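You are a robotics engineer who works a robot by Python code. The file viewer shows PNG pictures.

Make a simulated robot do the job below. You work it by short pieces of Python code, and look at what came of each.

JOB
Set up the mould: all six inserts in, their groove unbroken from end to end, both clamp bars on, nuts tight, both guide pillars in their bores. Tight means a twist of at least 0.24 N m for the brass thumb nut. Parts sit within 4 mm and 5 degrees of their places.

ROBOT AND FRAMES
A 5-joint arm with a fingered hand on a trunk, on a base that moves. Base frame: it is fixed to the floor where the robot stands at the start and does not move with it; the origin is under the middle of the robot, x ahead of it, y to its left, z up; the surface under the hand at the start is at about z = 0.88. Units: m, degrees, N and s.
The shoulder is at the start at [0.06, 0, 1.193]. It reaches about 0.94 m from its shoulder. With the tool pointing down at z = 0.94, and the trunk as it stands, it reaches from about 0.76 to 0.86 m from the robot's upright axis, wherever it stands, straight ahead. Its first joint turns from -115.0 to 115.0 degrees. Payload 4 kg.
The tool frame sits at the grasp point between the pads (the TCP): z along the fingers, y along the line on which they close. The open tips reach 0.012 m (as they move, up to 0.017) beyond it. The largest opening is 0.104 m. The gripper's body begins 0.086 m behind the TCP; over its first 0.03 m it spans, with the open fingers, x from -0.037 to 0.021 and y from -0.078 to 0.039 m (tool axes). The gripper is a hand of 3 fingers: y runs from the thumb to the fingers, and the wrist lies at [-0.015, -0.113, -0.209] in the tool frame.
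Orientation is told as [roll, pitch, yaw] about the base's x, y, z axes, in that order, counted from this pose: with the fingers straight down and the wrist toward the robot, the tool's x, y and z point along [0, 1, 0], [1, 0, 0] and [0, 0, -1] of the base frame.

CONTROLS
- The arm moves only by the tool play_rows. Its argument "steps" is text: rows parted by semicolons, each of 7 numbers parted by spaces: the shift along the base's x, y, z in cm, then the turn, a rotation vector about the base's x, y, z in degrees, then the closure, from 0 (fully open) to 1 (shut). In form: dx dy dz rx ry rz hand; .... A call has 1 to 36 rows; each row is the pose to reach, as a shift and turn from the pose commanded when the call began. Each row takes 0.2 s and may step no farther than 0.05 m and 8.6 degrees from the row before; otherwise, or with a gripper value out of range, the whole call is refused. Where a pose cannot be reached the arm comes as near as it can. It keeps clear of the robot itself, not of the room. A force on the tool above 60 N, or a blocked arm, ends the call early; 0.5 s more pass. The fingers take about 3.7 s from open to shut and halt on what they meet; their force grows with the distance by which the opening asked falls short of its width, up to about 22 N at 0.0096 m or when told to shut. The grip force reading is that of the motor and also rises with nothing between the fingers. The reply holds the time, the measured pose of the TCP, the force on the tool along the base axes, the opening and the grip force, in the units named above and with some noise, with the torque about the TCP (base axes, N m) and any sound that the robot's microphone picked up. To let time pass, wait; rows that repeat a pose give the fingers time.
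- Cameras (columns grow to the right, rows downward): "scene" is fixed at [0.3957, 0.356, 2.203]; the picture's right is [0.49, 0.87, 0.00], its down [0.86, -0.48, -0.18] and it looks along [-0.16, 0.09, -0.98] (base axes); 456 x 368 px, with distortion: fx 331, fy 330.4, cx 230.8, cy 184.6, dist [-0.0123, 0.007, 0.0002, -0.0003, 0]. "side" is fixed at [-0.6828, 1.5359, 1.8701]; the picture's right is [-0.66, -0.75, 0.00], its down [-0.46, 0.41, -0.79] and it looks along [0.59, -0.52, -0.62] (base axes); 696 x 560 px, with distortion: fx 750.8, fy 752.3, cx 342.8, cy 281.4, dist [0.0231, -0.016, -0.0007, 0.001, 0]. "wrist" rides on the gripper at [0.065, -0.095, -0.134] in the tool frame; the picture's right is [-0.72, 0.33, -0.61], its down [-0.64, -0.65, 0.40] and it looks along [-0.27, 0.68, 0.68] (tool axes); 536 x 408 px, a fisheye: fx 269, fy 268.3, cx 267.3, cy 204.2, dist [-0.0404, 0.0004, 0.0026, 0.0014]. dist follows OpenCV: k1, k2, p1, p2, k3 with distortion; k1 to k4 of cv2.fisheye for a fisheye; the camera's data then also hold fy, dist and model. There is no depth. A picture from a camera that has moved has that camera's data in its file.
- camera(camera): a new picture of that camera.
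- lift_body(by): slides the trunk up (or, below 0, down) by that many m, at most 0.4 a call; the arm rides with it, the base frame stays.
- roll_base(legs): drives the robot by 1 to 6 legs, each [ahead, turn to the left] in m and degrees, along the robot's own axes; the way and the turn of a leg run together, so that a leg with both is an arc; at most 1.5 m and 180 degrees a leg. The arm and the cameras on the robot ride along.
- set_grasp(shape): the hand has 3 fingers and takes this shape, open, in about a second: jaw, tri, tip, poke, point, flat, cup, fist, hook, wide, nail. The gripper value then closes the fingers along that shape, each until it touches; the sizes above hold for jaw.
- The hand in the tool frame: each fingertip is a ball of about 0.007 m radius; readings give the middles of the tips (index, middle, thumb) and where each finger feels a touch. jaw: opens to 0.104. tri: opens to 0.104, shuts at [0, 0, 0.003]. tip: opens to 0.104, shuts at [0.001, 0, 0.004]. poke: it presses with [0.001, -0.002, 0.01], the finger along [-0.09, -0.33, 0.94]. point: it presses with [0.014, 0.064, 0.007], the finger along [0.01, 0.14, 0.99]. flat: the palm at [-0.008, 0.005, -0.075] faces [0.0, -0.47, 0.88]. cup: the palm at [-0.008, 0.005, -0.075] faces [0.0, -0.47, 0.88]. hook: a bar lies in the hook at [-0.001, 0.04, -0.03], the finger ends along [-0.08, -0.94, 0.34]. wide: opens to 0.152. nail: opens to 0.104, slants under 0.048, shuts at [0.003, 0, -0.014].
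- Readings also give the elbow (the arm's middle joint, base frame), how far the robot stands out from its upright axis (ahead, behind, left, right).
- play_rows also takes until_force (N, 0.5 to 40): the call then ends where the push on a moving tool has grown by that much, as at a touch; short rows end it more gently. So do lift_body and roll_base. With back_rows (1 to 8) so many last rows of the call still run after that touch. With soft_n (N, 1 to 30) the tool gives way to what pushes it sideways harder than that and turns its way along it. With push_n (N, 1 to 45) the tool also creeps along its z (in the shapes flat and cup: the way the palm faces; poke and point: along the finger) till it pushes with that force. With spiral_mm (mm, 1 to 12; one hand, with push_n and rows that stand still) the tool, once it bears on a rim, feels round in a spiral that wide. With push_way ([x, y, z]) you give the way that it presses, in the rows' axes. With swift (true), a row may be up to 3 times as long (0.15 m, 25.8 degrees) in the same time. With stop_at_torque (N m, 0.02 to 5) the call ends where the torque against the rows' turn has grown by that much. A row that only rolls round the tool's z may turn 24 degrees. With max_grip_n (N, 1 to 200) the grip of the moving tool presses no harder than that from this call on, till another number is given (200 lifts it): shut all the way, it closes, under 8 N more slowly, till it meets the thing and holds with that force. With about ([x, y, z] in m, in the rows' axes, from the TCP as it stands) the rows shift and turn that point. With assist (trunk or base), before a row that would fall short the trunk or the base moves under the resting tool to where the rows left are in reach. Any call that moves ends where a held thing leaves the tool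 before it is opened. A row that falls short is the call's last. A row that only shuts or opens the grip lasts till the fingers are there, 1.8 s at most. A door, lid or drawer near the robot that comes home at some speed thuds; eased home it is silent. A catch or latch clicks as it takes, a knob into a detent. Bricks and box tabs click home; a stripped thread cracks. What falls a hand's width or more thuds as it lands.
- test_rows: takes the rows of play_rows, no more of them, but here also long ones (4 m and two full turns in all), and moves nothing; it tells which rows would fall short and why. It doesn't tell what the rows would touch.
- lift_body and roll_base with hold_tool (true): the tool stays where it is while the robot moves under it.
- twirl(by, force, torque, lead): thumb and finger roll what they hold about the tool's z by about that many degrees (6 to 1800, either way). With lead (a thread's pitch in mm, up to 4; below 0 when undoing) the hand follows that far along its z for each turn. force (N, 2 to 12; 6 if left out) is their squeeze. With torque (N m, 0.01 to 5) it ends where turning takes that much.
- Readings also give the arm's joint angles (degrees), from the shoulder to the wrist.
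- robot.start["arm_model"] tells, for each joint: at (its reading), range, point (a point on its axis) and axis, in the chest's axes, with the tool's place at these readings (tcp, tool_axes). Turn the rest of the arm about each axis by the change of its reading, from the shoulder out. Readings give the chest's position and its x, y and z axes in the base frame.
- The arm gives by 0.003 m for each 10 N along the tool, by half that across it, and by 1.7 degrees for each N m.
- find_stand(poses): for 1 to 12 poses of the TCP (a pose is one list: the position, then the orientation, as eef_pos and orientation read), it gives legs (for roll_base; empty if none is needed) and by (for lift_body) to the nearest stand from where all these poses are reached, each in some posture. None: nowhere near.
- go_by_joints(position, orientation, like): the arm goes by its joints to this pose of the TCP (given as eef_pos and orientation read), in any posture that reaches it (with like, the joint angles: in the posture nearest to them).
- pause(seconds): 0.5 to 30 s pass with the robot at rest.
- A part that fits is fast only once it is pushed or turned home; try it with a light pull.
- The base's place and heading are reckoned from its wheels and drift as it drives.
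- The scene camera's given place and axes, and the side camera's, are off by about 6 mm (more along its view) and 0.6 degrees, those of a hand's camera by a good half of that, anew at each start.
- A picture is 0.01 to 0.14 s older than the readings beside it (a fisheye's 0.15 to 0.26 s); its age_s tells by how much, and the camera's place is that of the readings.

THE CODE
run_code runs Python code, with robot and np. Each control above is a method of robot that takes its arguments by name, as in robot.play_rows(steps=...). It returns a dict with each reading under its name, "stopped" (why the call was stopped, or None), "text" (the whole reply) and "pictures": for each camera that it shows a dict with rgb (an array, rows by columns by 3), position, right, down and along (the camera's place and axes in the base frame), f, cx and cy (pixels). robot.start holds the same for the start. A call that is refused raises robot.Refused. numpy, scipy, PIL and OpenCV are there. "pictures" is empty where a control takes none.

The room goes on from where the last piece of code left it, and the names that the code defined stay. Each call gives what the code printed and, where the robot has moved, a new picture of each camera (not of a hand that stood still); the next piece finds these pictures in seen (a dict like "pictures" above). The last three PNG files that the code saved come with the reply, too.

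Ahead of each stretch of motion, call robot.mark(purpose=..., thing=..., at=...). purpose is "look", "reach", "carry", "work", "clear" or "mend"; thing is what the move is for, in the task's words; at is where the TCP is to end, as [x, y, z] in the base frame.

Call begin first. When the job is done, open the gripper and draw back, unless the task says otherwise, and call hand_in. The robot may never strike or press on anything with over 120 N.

Request:
begin()

```text
The code runs in /workdir/runs/start0.
time: 0.0
eef_pos: [0.1812, 0.3666, 1.2025]
orientation: [0.2, 0.0, 69.0]
force: [-0.1, -0.2, 0.0]
ft_torque: [0.02, 0.02, -0.03]
gripper_width: 0.1034
grasp_force: 0.0
shape: jaw
fingertips: [[0.0056, 0.0587, 0.0026], [-0.0114, 0.0592, 0.0037], [-0.0003, -0.0591, 0.0017]]
joint angles: [-69.5, -17.5, 0.0, 132.4, 0.0, 28.1, 0.6]
elbow: [0.0326, -0.0615, 1.5265]
trunk travel left (down, up): [-0.706, 0.284]
robot x, y, heading: [-0.0005, 0.001, 0.1]
stands out: [0.286, 0.286, 0.436, 0.326]
chest position: [0.0006, 0.0002, 1.1923]
chest axes: [[1.0, 0.0, 0.0], [0.0, 1.0, -0.0001], [0.0, 0.0001, 1.0]]
at 0 s; pictures: scene, wrist, side
```

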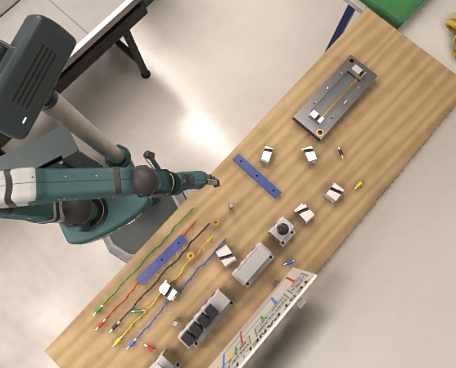

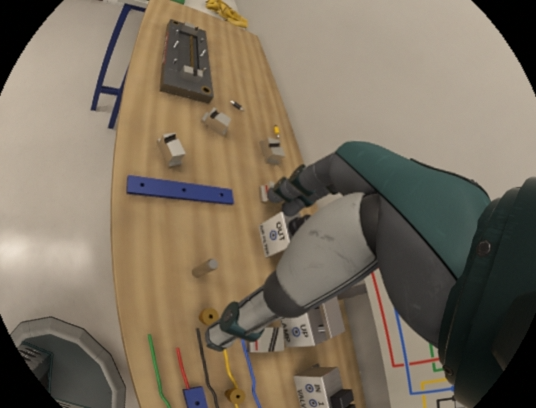

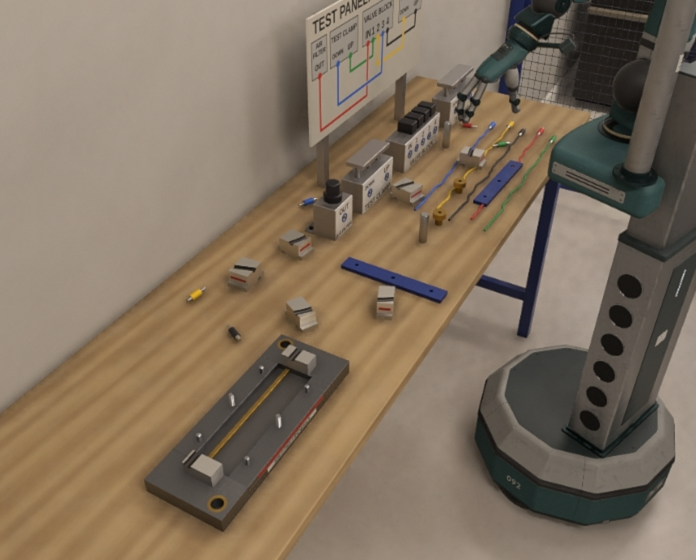

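```python
import cv2, json
from PIL import Image
S=robot.start
for k,v in S.items():
    if k not in('pictures','text'): print(k,v)
for c,p in S['pictures'].items():
    print(c,{k:(v if k!='rgb' else v.shape) for k,v in p.items()})
def up(rgb,box,s,name):
    x0,y0,x1,y1=box
    im=cv2.resize(np.ascontiguousarray(rgb[y0:y1,x0:x1]),None,fx=s,fy=s,interpolation=cv2.INTER_CUBIC)
    Image.fromarray(im).save(name)
P=S['pictures']
up(P['scene']['rgb'],(130,40,400,350),4,'a.png')
up(P['side']['rgb'],(130,220,460,540),4,'b.png')
up(P['side']['rgb'],(290,60,580,260),4,'c.png')
```

```text
stopped None
time 0.0
eef_pos [0.1812, 0.3666, 1.2025]
orientation [0.2, 0.0, 69.0]
force [-0.1, -0.2, 0.0]
ft_torque [0.02, 0.02, -0.03]
gripper_width 0.1034
grasp_force 0.0
shape jaw
fingertips [[0.0056, 0.0587, 0.0026], [-0.0114, 0.0592, 0.0037], [-0.0003, -0.0591, 0.0017]]
joint angles [-69.5, -17.5, 0.0, 132.4, 0.0, 28.1, 0.6]
elbow [0.0326, -0.0615, 1.5265]
trunk travel left (down, up) [-0.706, 0.284]
robot x, y, heading [-0.0005, 0.001, 0.1]
stands out [0.286, 0.286, 0.436, 0.326]
chest position [0.0006, 0.0002, 1.1923]
chest axes [[1.0, 0.0, 0.0], [0.0, 1.0, -0.0001], [0.0, 0.0001, 1.0]]
arm_model {'at': [-69.46, -17.46, 0.0, 132.38, 0.0, 28.08, 0.58], 'range': [[-112.0, 112.0], [-18.0, 155.0], [0.0, 0.0], [2.0, 147.0], [0.0, 0.0], [-115.0, 115.0], [-172.0, 172.0]], 'point': [[0.06, -0.0001, -0.0999], [0.06, -0.0001, 0.0001], [0.0493, -0.0288, 0.0972], [0.0368, -0.0621, 0.335], [0.0784, 0.049, 0.3211], [0.1552, 0.2538, 0.2195], [0.1699, 0.2932, 0.1636]], 'axis': [[0.0, 0.0001, -1.0], [-0.9365, 0.3508, 0.0001], [0.0, 0.0, 0.0], [-0.9365, 0.3508, 0.0001], [0.0, 0.0, 0.0], [-0.9365, 0.3508, 0.0001], [0.2111, 0.5636, -0.7986]], 'slides': [False, False, False, False, False, False, False],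 'tcp': [0.1805, 0.3656, 0.0104], 'tool_axes': [[-0.9336, 0.3584, 0.0062], [0.3584, 0.9336, 0.0], [-0.0058, 0.0023, -1.0]]}
scene {'position': array([0.3957, 0.356 , 2.203 ]), 'right': array([0.4928, 0.8702, 0.    ]), 'down': array([ 0.856 , -0.4848, -0.1797]), 'along': array([-0.1564,  0.0885, -0.9837]), 'f': 331.0, 'cx': 230.8, 'cy': 184.6, 'fy': 330.4, 'dist': array([-0.0123,  0.007 ,  0.0002, -0.0003,  0.    ]), 'model': 'radial', 'age_s': 0.032, 'rgb': (368, 456, 3)}
wrist {'position': array([0.0877, 0.3008, 1.3357]), 'right': array([0.7921, 0.046 , 0.6087]), 'down': array([ 0.3614, -0.8389, -0.407 ]), 'along': array([ 0.4919,  0.5424, -0.6811]), 'f': 269.0, 'cx': 267.3, 'cy': 204.2, 'fy': 268.3, 'dist': array([-0.0404,  0.0004,  0.0026,  0.0014]), 'model': 'fisheye', 'age_s': 0.192, 'rgb': (408, 536, 3)}
side {'position': array([-0.6828,  1.5359,  1.8701]), 'right': array([-0.6635, -0.7482,  0.    ]), 'down': array([-0.4612,  0.409 , -0.7874]), 'along': array([ 0.5891, -0.5224, -0.6165]), 'f': 750.8, 'cx': 342.8, 'cy': 281.4, 'fy': 752.3, 'dist': array([ 0.0231, -0.016 , -0.0007,  0.001 ,  0.    ]), 'model': 'radial', 'age_s': 0.019, 'rgb': (560, 696, 3)}
at 0 s; pictures: a.png, b.png, c.png
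```

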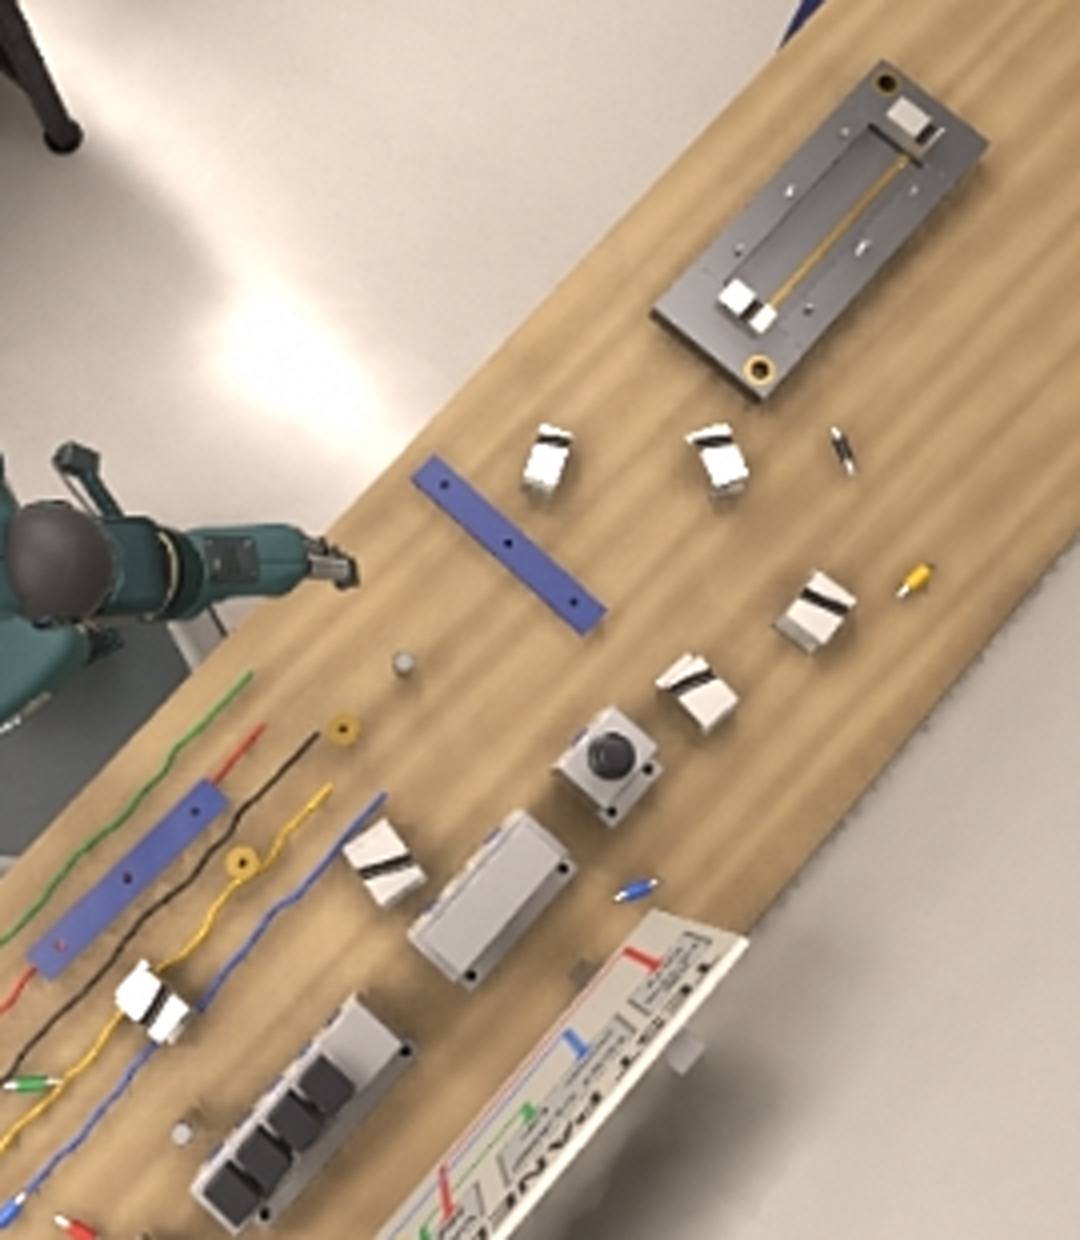

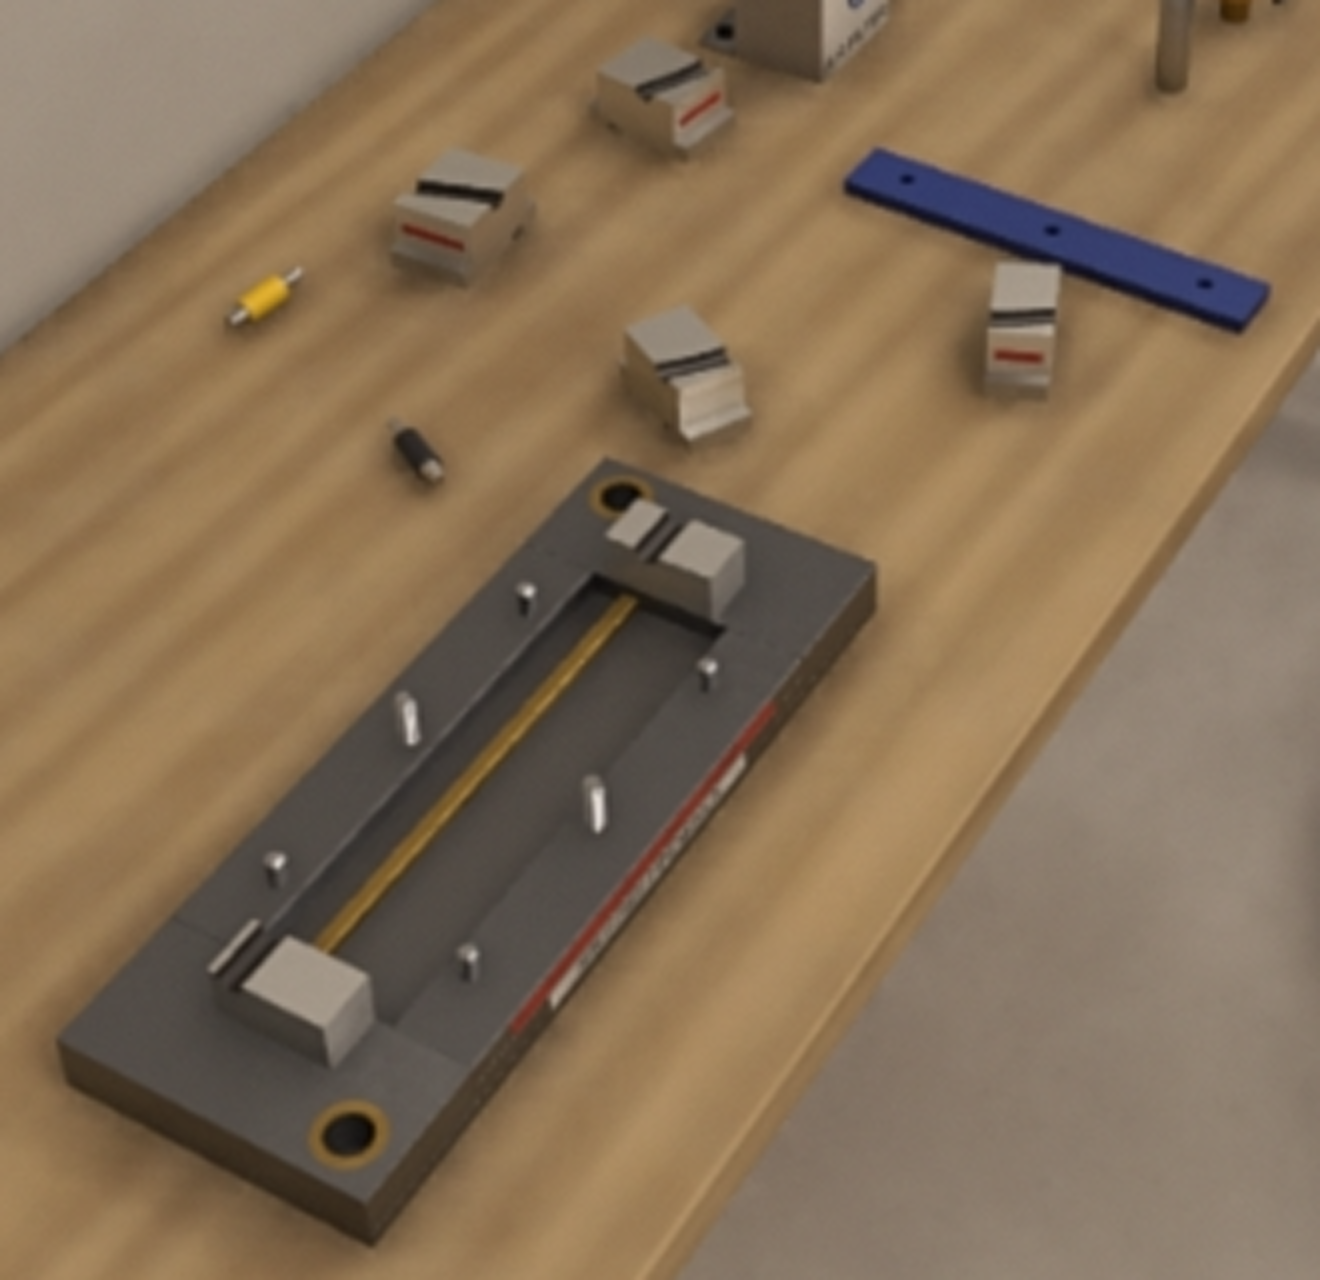

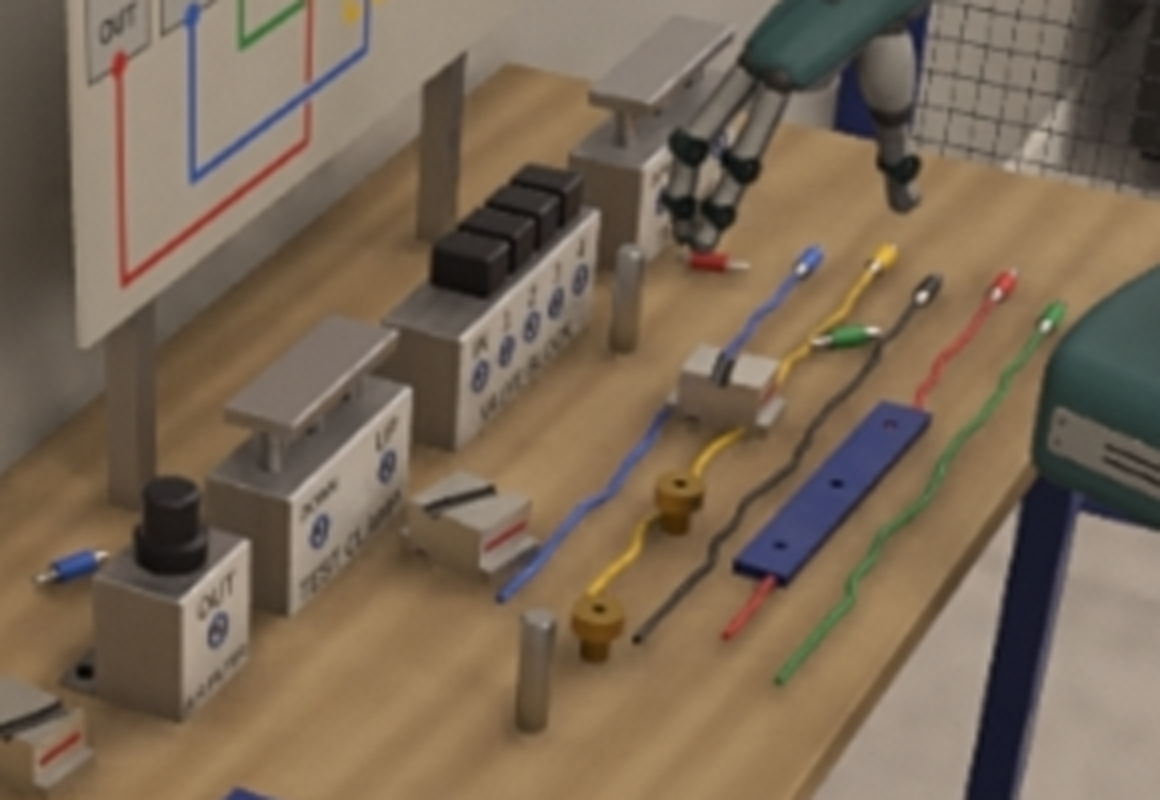

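```python
import time
def grab(cam,n=8):
    ims=[];p=None
    for i in range(n):
        r=robot.camera(camera=cam); p=r['pictures'][cam]; ims.append(p['rgb'].astype(np.float32))
    q=dict(p); q['avg']=np.mean(ims,0); q['rgb']=np.clip(q['avg']+.5,0,255).astype(np.uint8); q['sd']=np.std(ims,0).mean()
    q['r']={k:v for k,v in r.items() if k!='pictures'}
    return q
t=time.time()
sc0=grab('scene',12); sd0=grab('side',12); wr0=grab('wrist',8)
print(time.time()-t, sc0['sd'],sd0['sd'],wr0['sd']); print(wr0['r'])
def Rc(p): return np.array([p['right'],p['down'],p['along']],float)
def proj(p,X):
    X=np.asarray(X,float); sh=X.shape[:-1]
    c=(X.reshape(-1,3)-p['position'])@Rc(p).T
    d=p['dist']
    if p['model']=='fisheye':
        r=np.hypot(c[:,0],c[:,1])+1e-12; th=np.arctan2(r,c[:,2])
        td=th*(1+d[0]*th**2+d[1]*th**4+d[2]*th**6+d[3]*th**8)
        x=c[:,0]/r*td; y=c[:,1]/r*td
    else:
        a=c[:,0]/c[:,2]; b=c[:,1]/c[:,2]; r2=a*a+b*b
        k=1+d[0]*r2+d[1]*r2**2+d[4]*r2**3
        x=a*k+2*d[2]*a*b+d[3]*(r2+2*a*a); y=b*k+d[2]*(r2+2*b*b)+2*d[3]*a*b
    return np.stack([p['f']*x+p['cx'],p['fy']*y+p['cy']],-1).reshape(*sh,2)
def ray(p,uv):
    uv=np.asarray(uv,float); sh=uv.shape[:-1]; uv=uv.reshape(-1,2)
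    x=(uv[:,0]-p['cx'])/p['f']; y=(uv[:,1]-p['cy'])/p['fy']; d=p['dist']
    if p['model']=='fisheye':
        td=np.hypot(x,y)+1e-12; th=td.copy()
        for i in range(20): th=td/(1+d[0]*th**2+d[1]*th**4+d[2]*th**6+d[3]*th**8)
        c=np.stack([x/td*np.sin(th),y/td*np.sin(th),np.cos(th)],-1)
    else:
        a=x.copy();b=y.copy()
        for i in range(20):
            r2=a*a+b*b;k=1+d[0]*r2+d[1]*r2**2+d[4]*r2**3
            a,b=(x-2*d[2]*a*b-d[3]*(r2+2*a*a))/k,(y-d[2]*(r2+2*b*b)-2*d[3]*a*b)/k
        c=np.stack([a,b,np.ones_like(a)],-1); c/=np.linalg.norm(c,axis=1)[:,None]
    return (c@Rc(p)).reshape(*sh,3)
def onz(p,uv,z):
    d=ray(p,uv); t=(z-p['position'][2])/d[...,2]
    return p['position']+d*t[...,None]
def tri(obs):
    A=np.zeros((3,3));b=np.zeros(3)
    for p,uv in obs:
        d=ray(p,uv);M=np.eye(3)-np.outer(d,d);A+=M;b+=M@p['position']
    X=np.linalg.solve(A,b)
    return X,[np.round(proj(p,X)-uv,1) for p,uv in obs]
def ortho(p,c,ang,w,h,z,res=0.0005):
    # picture right = direction ang, up = ang+90
    a=np.radians(ang);ex=np.array([np.cos(a),np.sin(a),0]);ey=np.array([-np.sin(a),np.cos(a),0])
    nx=int(round(w/res));ny=int(round(h/res))
    u=(np.arange(nx)-nx/2)*res;v=(ny/2-np.arange(ny))*res
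    U,V=np.meshgrid(u,v)
    X=np.array([c[0],c[1],z])+U[...,None]*ex+V[...,None]*ey
    m=proj(p,X).astype(np.float32)
    return cv2.remap(p['rgb'],m[...,0],m[...,1],cv2.INTER_CUBIC)
def save(im,n): Image.fromarray(im).save(n)
np.set_printoptions(precision=4,suppress=True,linewidth=160)
print(onz(sc0,[[45,352],[365,9],[456,75],[456,95],[318,270]],0.88))
save(ortho(sc0,[0.2,0.4],0,2.0,2.0,0.88,0.002),'a.png')
save(ortho(sd0,[0.2,0.4],0,2.0,2.0,0.88,0.002),'b.png')
up(wr0['rgb'],(100,0,340,408),3,'c.png')
```

```text
20.39854598045349 0.823668 0.7163781 6.875134
{'stopped': None, 'text': 'taken', 'taken': ''}
[[ 0.3973 -0.442   0.88  ]
 [-0.2194  1.4021  0.88  ]
 [ 0.2456  1.5671  0.88  ]
 [ 0.3211  1.5109  0.88  ]
 [ 0.6464  0.6034  0.88  ]]
at 0 s; pictures: a.png, b.png, c.png
```

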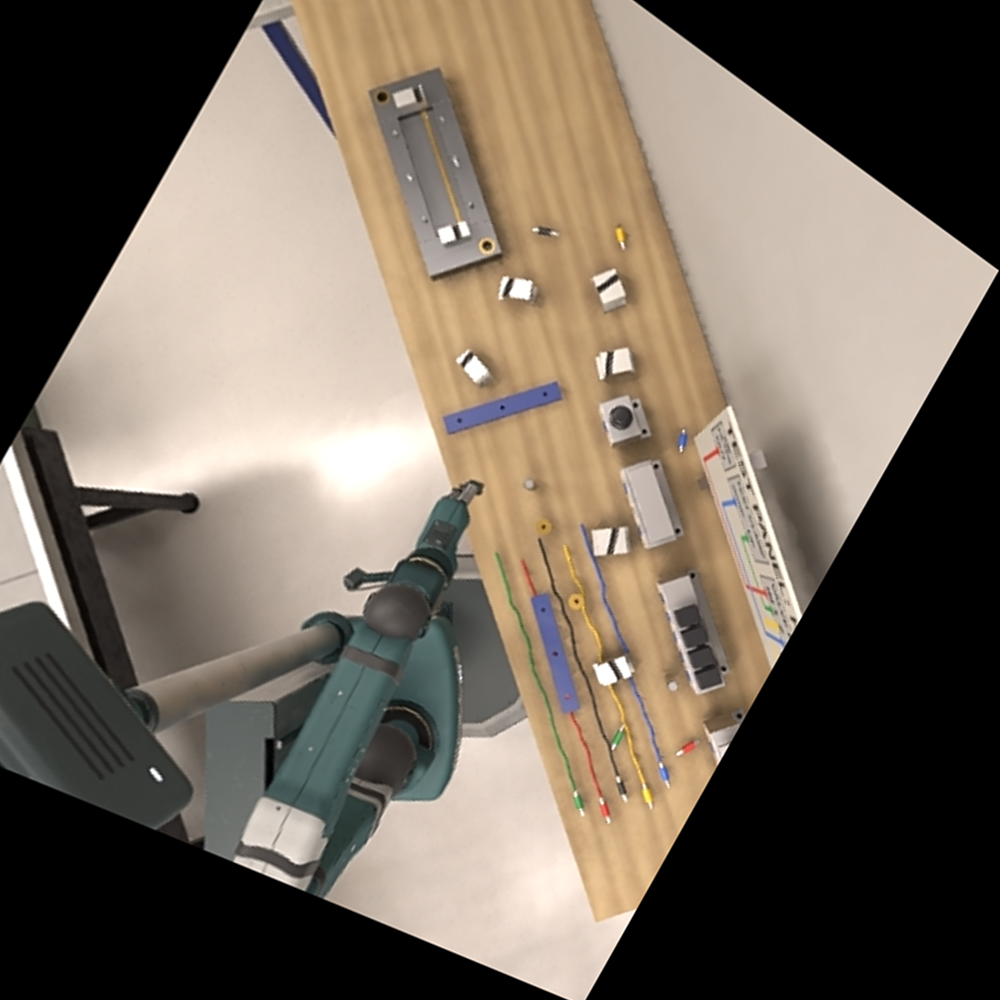

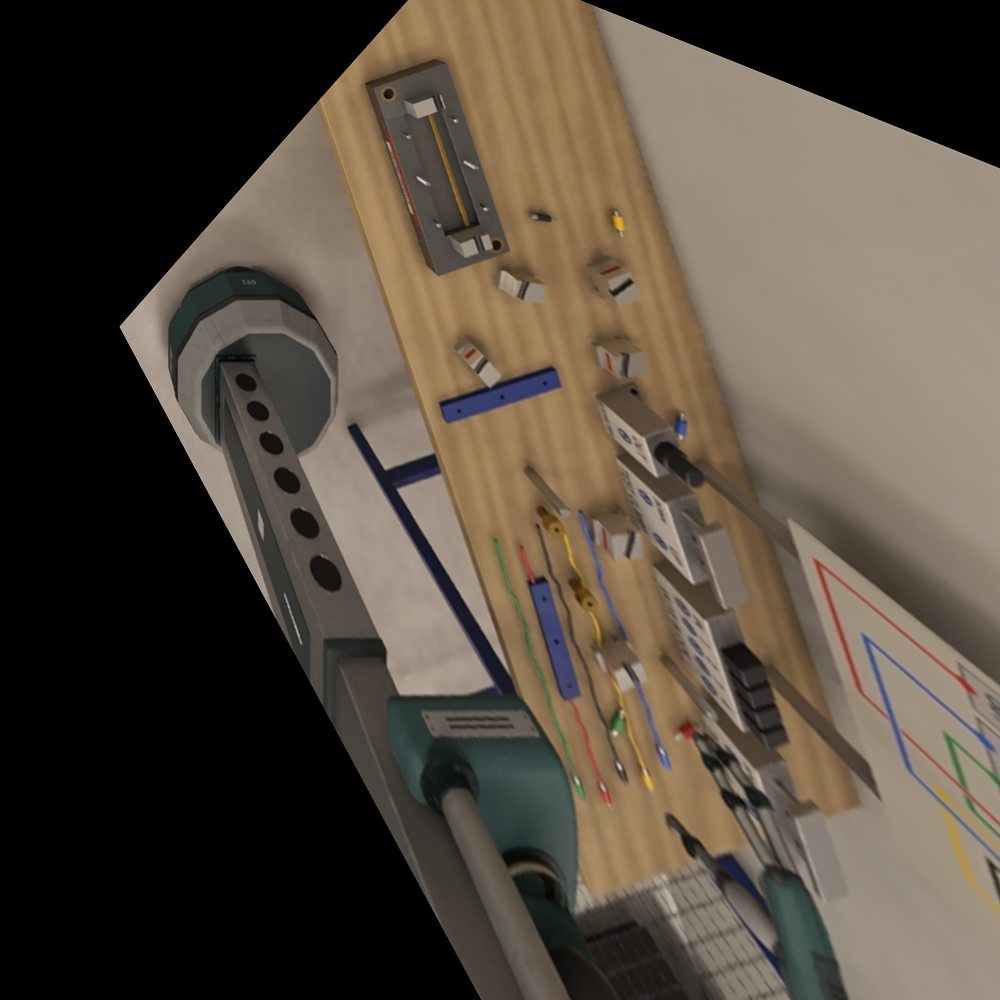

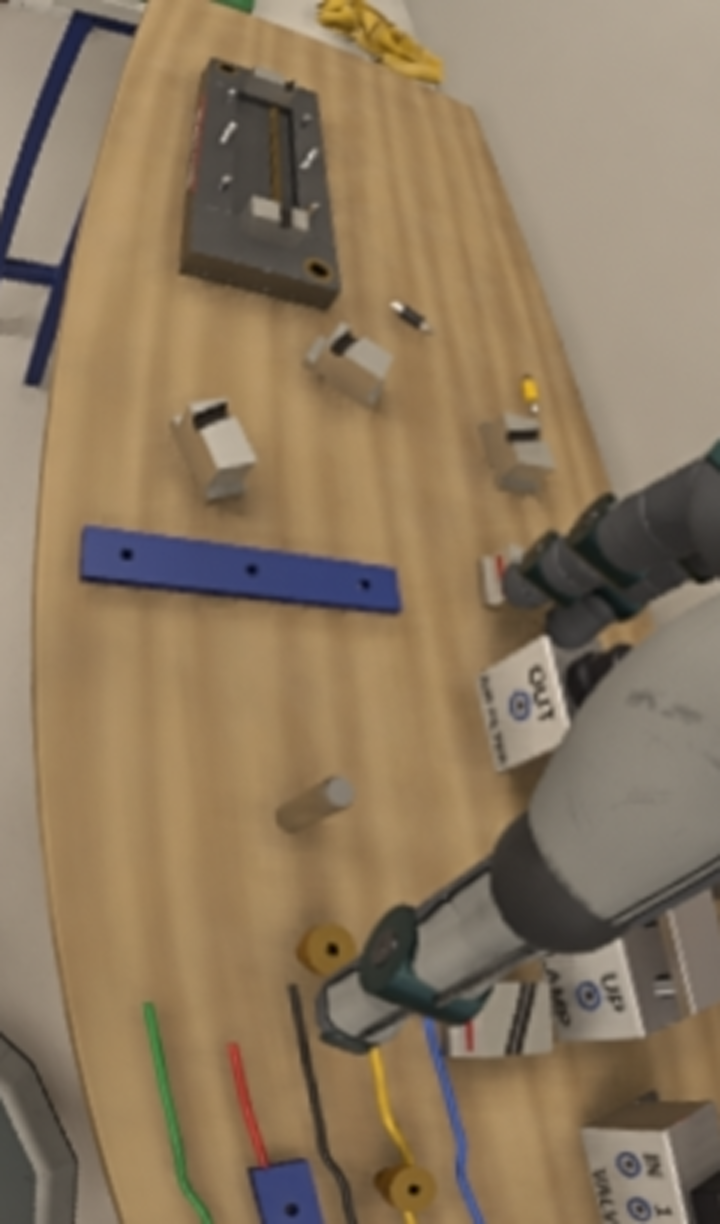

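```python
import os
print(os.cpu_count())
from PIL import ImageDraw
def zoom(p,box,s,step=10,pts=None,lines=None,gain=1.0,gamma=1.0):
    rgb=p['rgb'] if isinstance(p,dict) else p
    x0,y0,x1,y1=[int(v) for v in box]
    M=np.array([[1/s,0,x0-0.5+0.5/s],[0,1/s,y0-0.5+0.5/s]])
    im=cv2.warpAffine(rgb,M,(int((x1-x0)*s),int((y1-y0)*s)),flags=cv2.INTER_CUBIC|cv2.WARP_INVERSE_MAP)
    if gain!=1 or gamma!=1: im=np.clip(255*(im/255.*gain)**gamma,0,255).astype(np.uint8)
    I=Image.fromarray(im);d=ImageDraw.Draw(I)
    f=lambda u,v:((u-x0+.5)*s-.5,(v-y0+.5)*s-.5)
    if step:
        for u in range((x0//step+1)*step,x1,step):
            X=f(u,0)[0];d.line([X,0,X,6],fill=(0,255,255));d.text((X-8,7),str(u),fill=(0,255,255))
            for v in range((y0//step+1)*step,y1,step):
                Y=f(0,v)[1];d.point([(X,Y),(X+1,Y),(X,Y+1),(X-1,Y),(X,Y-1)],fill=(0,255,255))
        for v in range((y0//step+1)*step,y1,step):
            Y=f(0,v)[1];d.line([0,Y,6,Y],fill=(0,255,255));d.text((8,Y-5),str(v),fill=(0,255,255))
    if lines is not None:
        for L in lines: d.line([f(*q) for q in L],fill=(0,255,0))
    if pts is not None:
        for q in pts:
            X,Y=f(*q);d.line([X-3,Y,X+3,Y],fill=(255,0,255));d.line([X,Y-3,X,Y+3],fill=(255,0,255))
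    return np.array(I)
def tile(ims,cols):
    h=max(i.shape[0] for i in ims)+4;w=max(i.shape[1] for i in ims)+4;rows=-(-len(ims)//cols)
    o=np.zeros((rows*h,cols*w,3),np.uint8)
    for k,i in enumerate(ims): o[k//cols*h:k//cols*h+i.shape[0],k%cols*w:k%cols*w+i.shape[1]]=i
    return o
save(zoom(sd0,(135,410,300,540),8,gain=1.4),'a.png')
save(zoom(sd0,(205,320,360,440),8,gain=1.4),'b.png')
save(zoom(sc0,(285,48,385,148),11),'c.png')
```

```text
2
at 0 s; pictures: a.png, b.png, c.png
```

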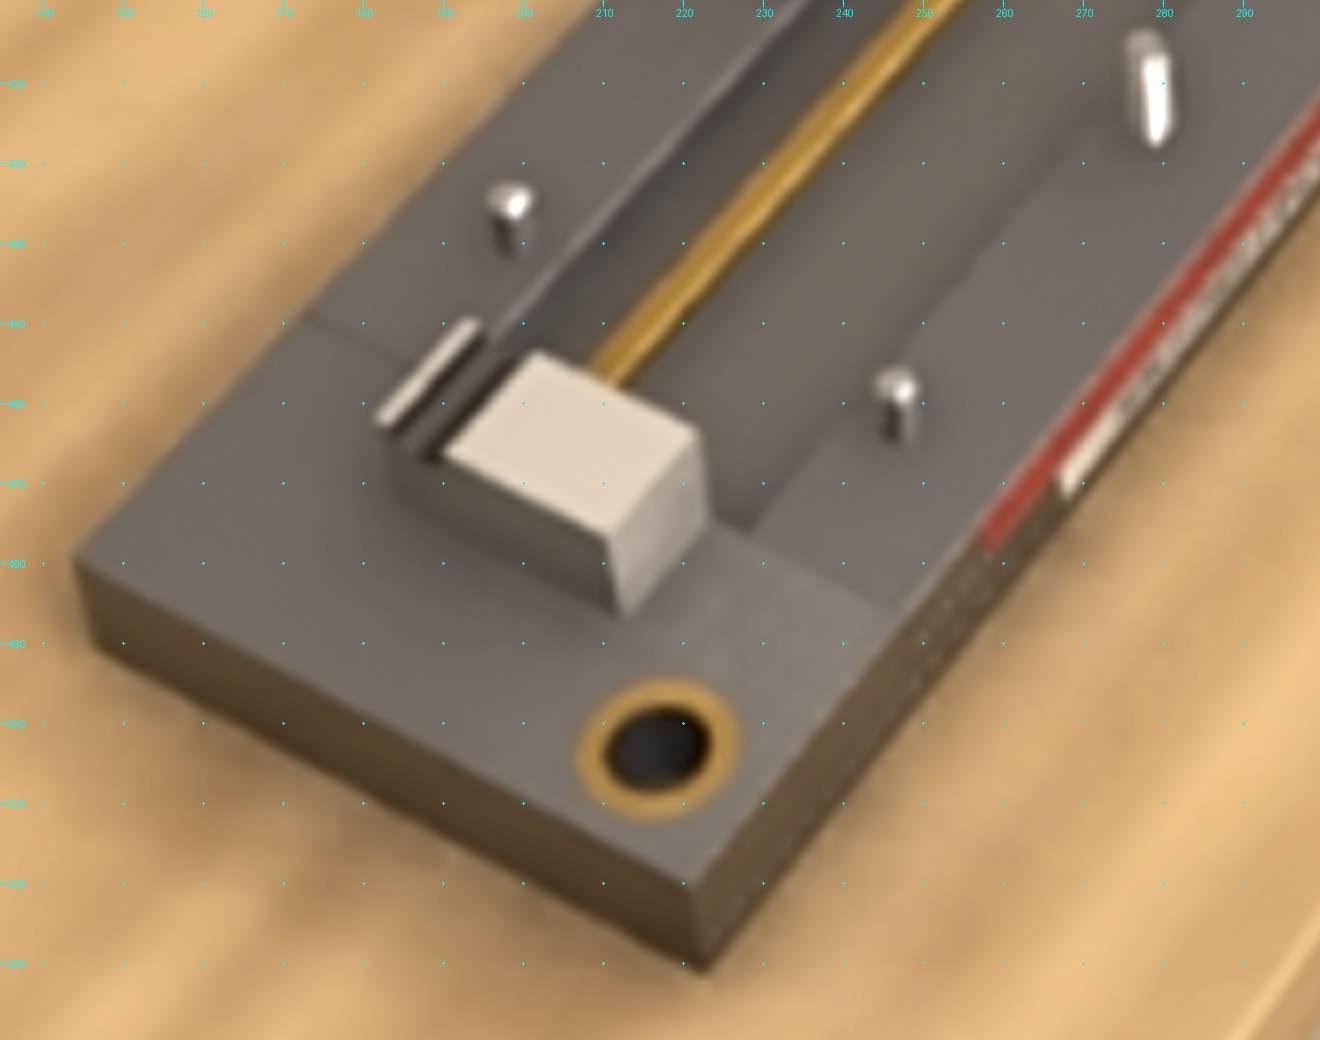

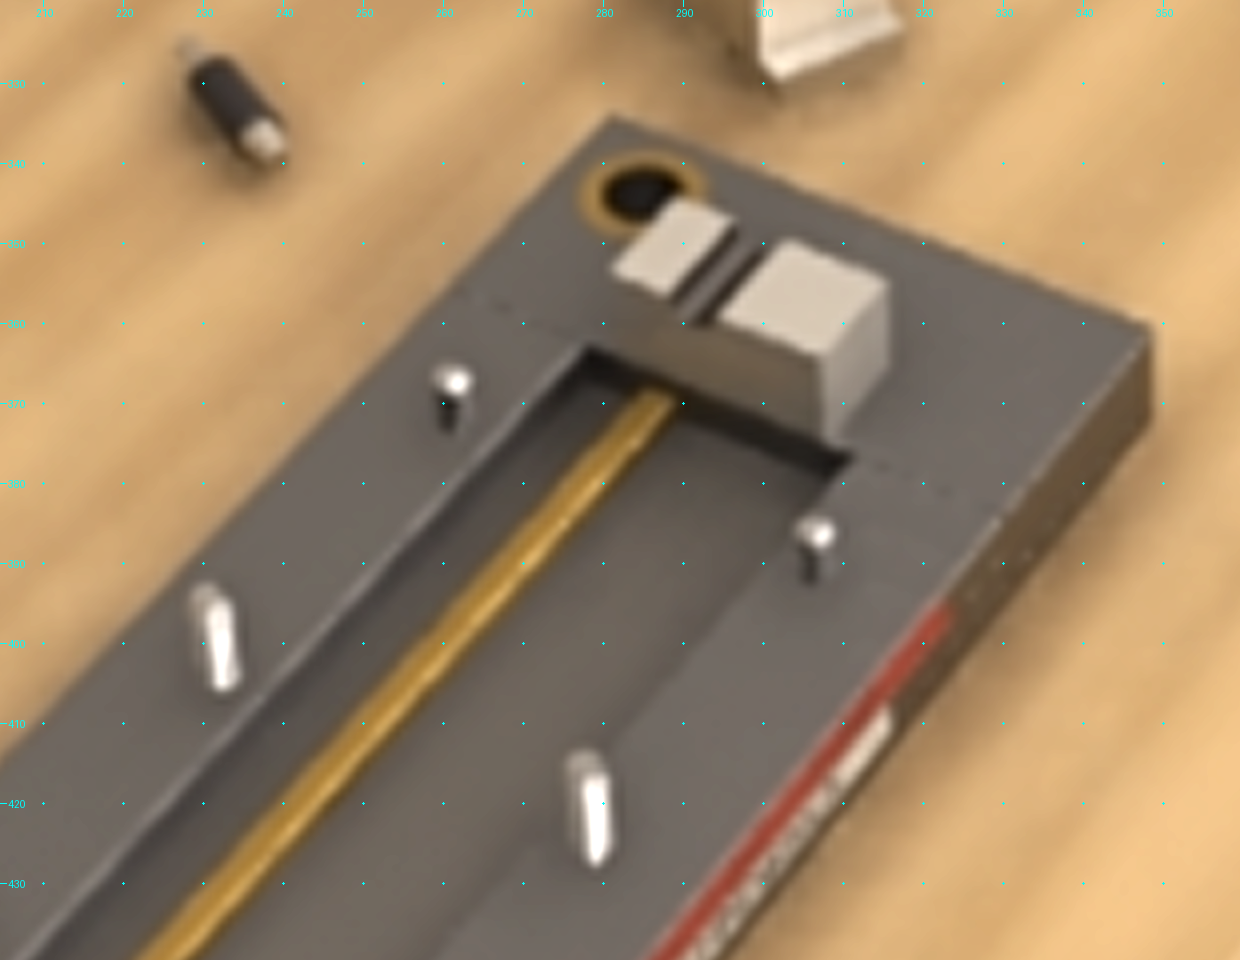

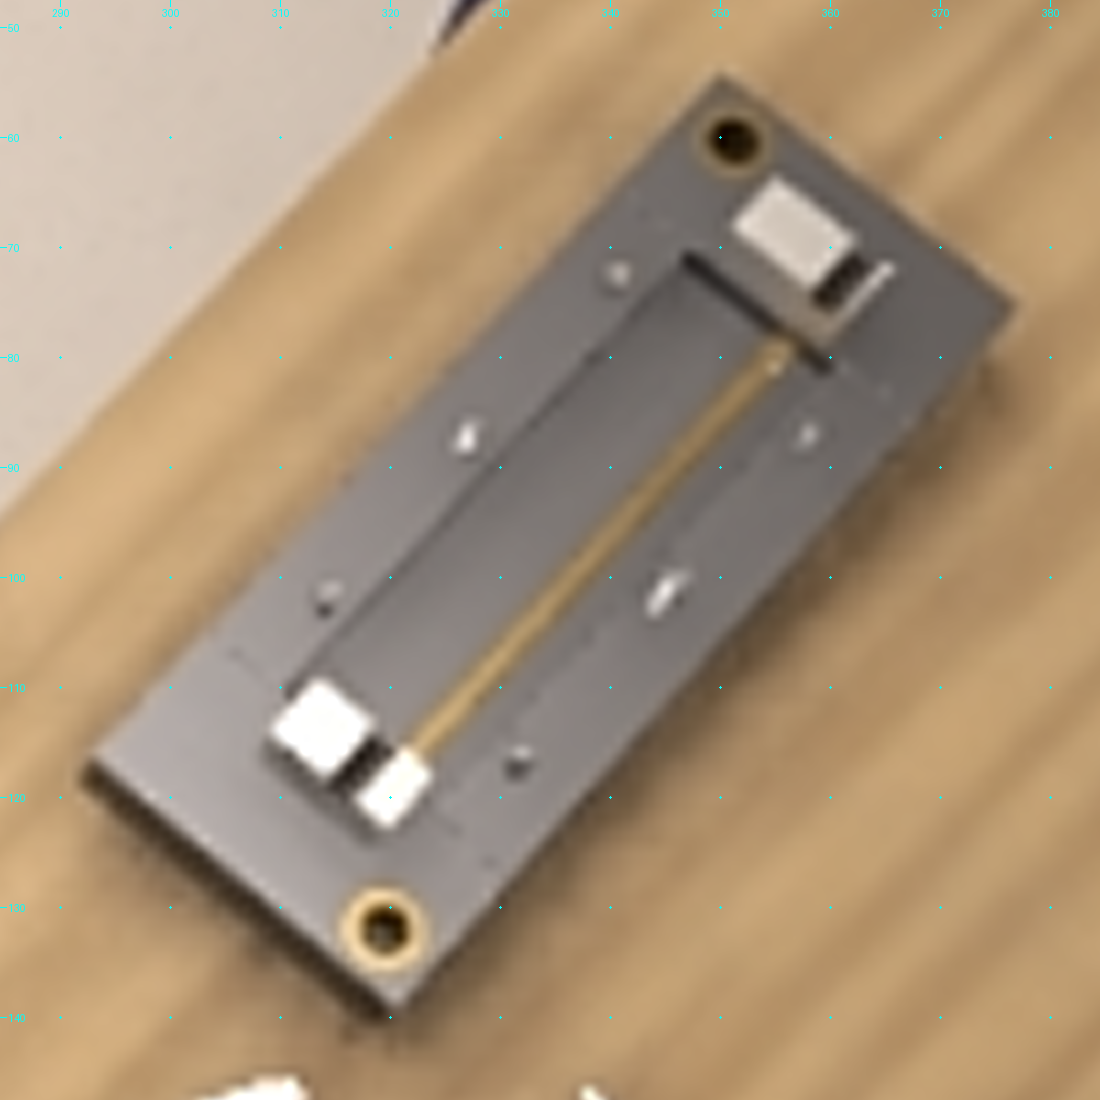

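```python
save(zoom(sd0,(215,220,335,340),10,gain=1.4),'a.png')
save(zoom(sd0,(330,200,460,330),9,gain=1.4),'b.png')
save(zoom(sd0,(380,110,540,245),8,gain=1.5),'c.png')
```

```text
at 0 s; pictures: a.png, b.png, c.png
```

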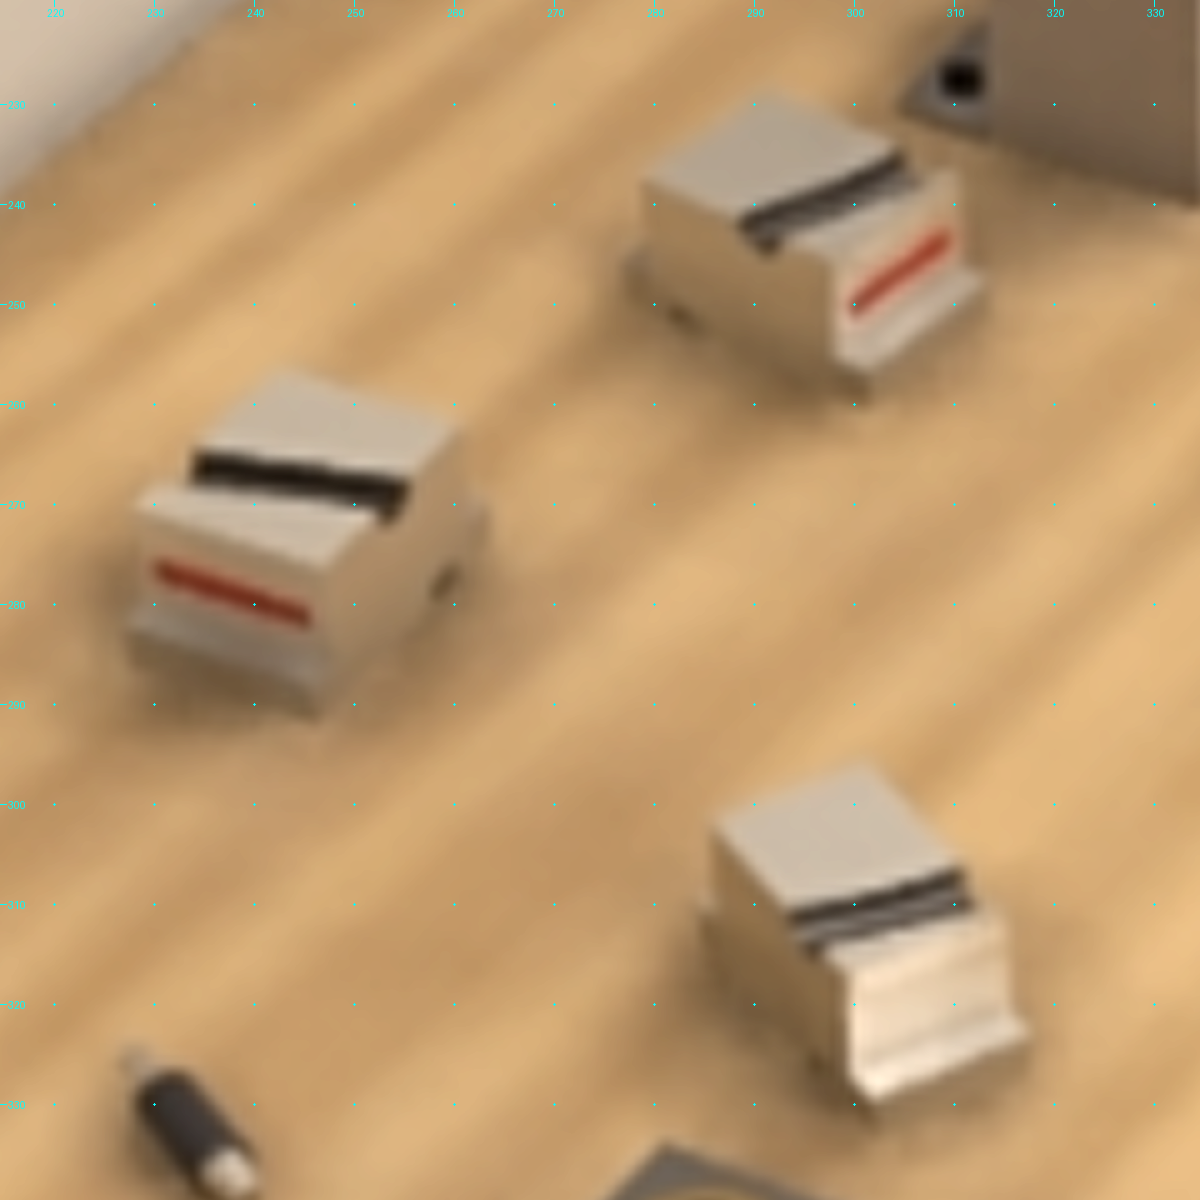

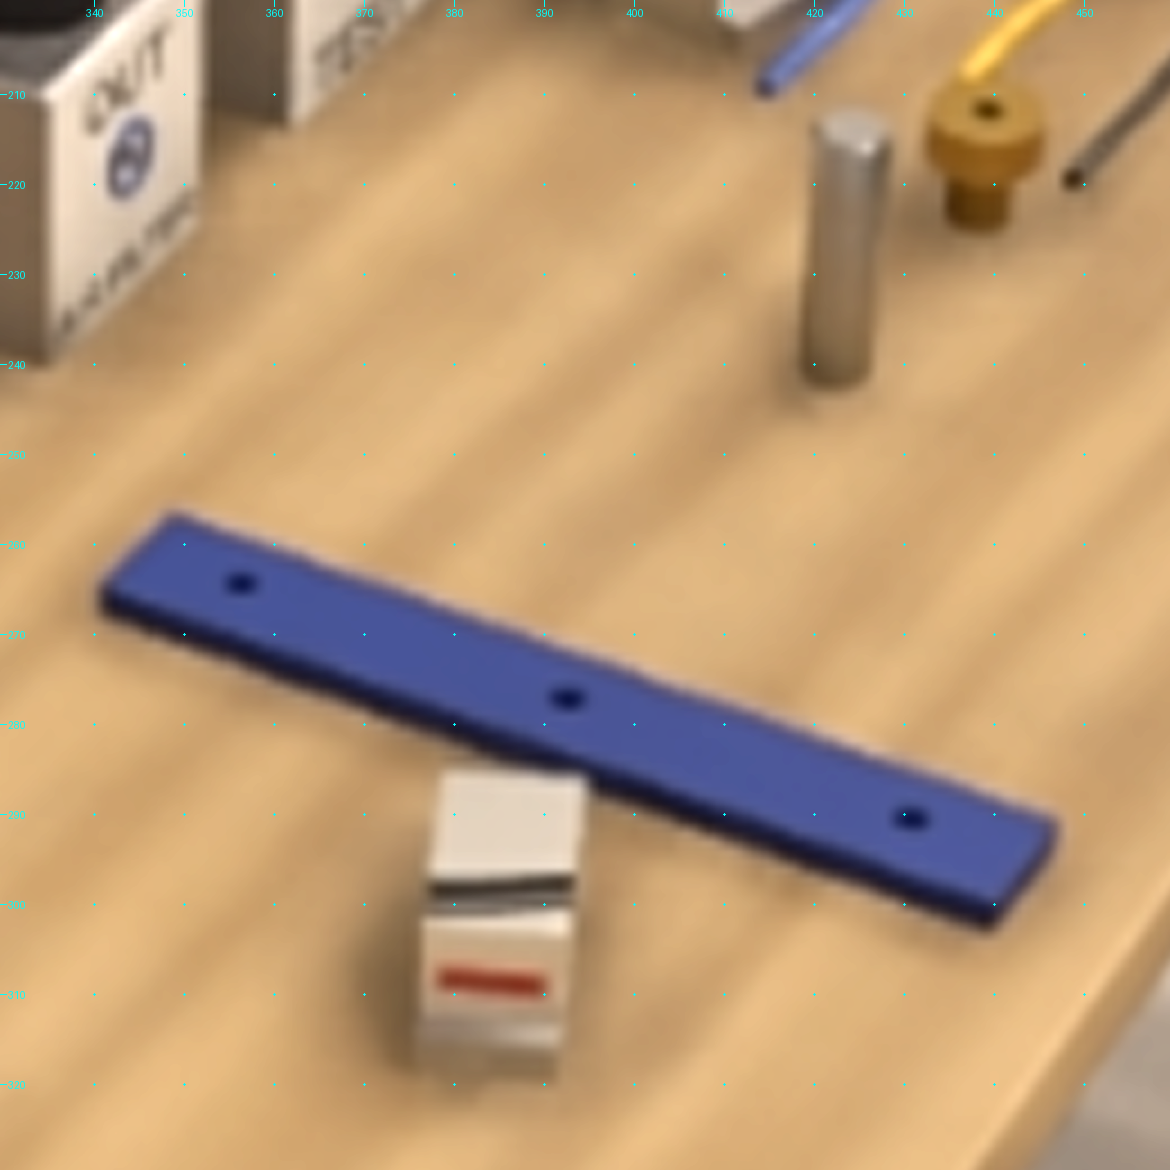

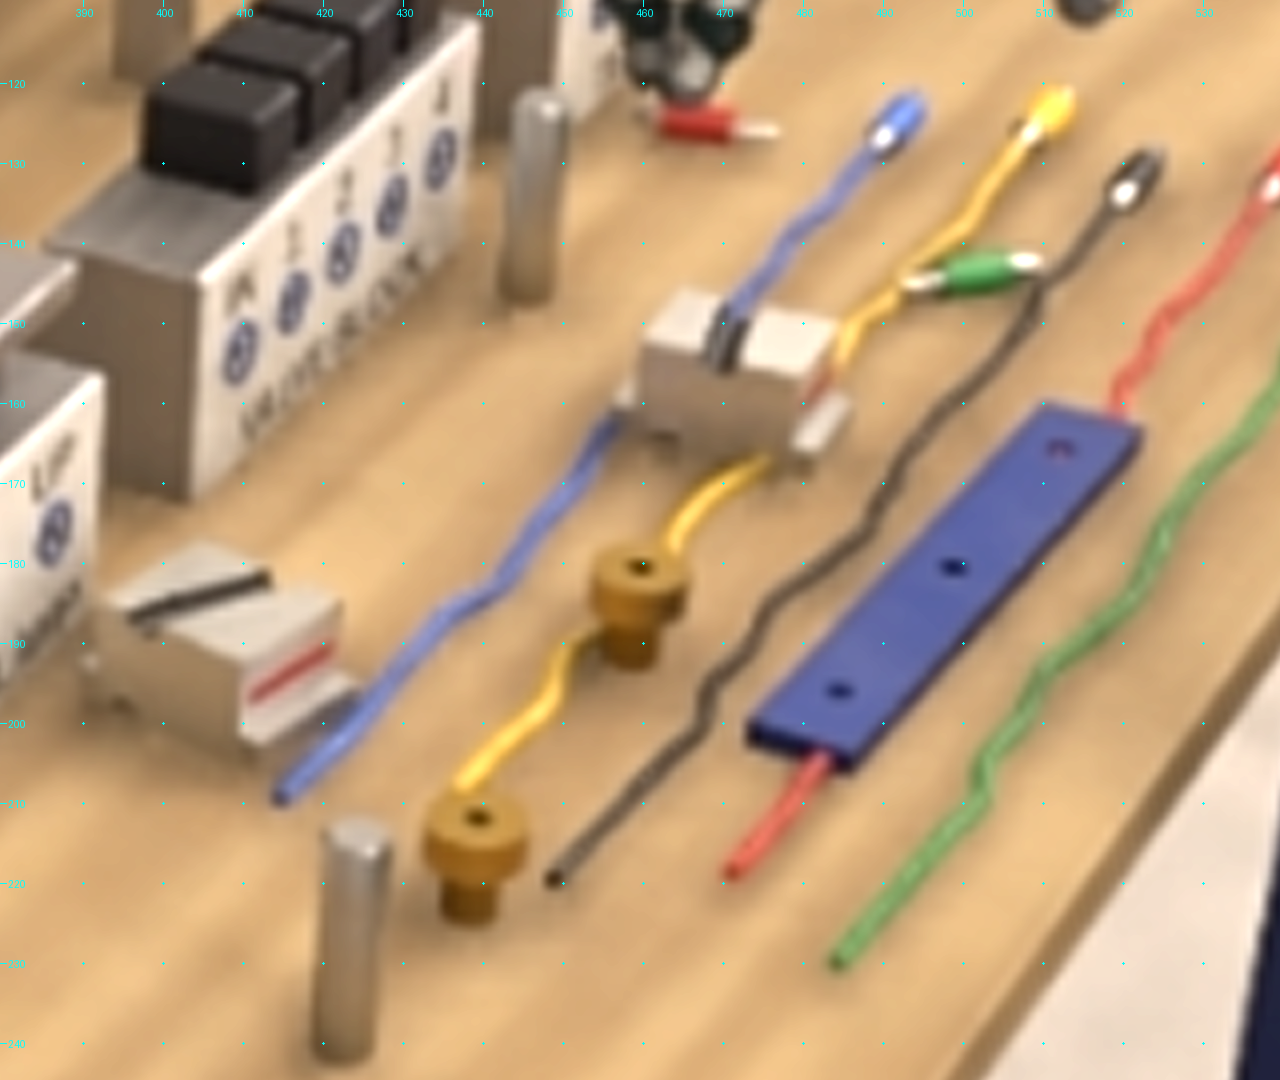

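```python
save(zoom(sc0,(222,135,362,245),9),'a.png')
save(zoom(sc0,(125,200,265,340),8),'b.png')
save(zoom(wr0,(120,10,300,215),6,gain=1.3),'c.png')
```

```text
at 0 s; pictures: a.png, b.png, c.png
```

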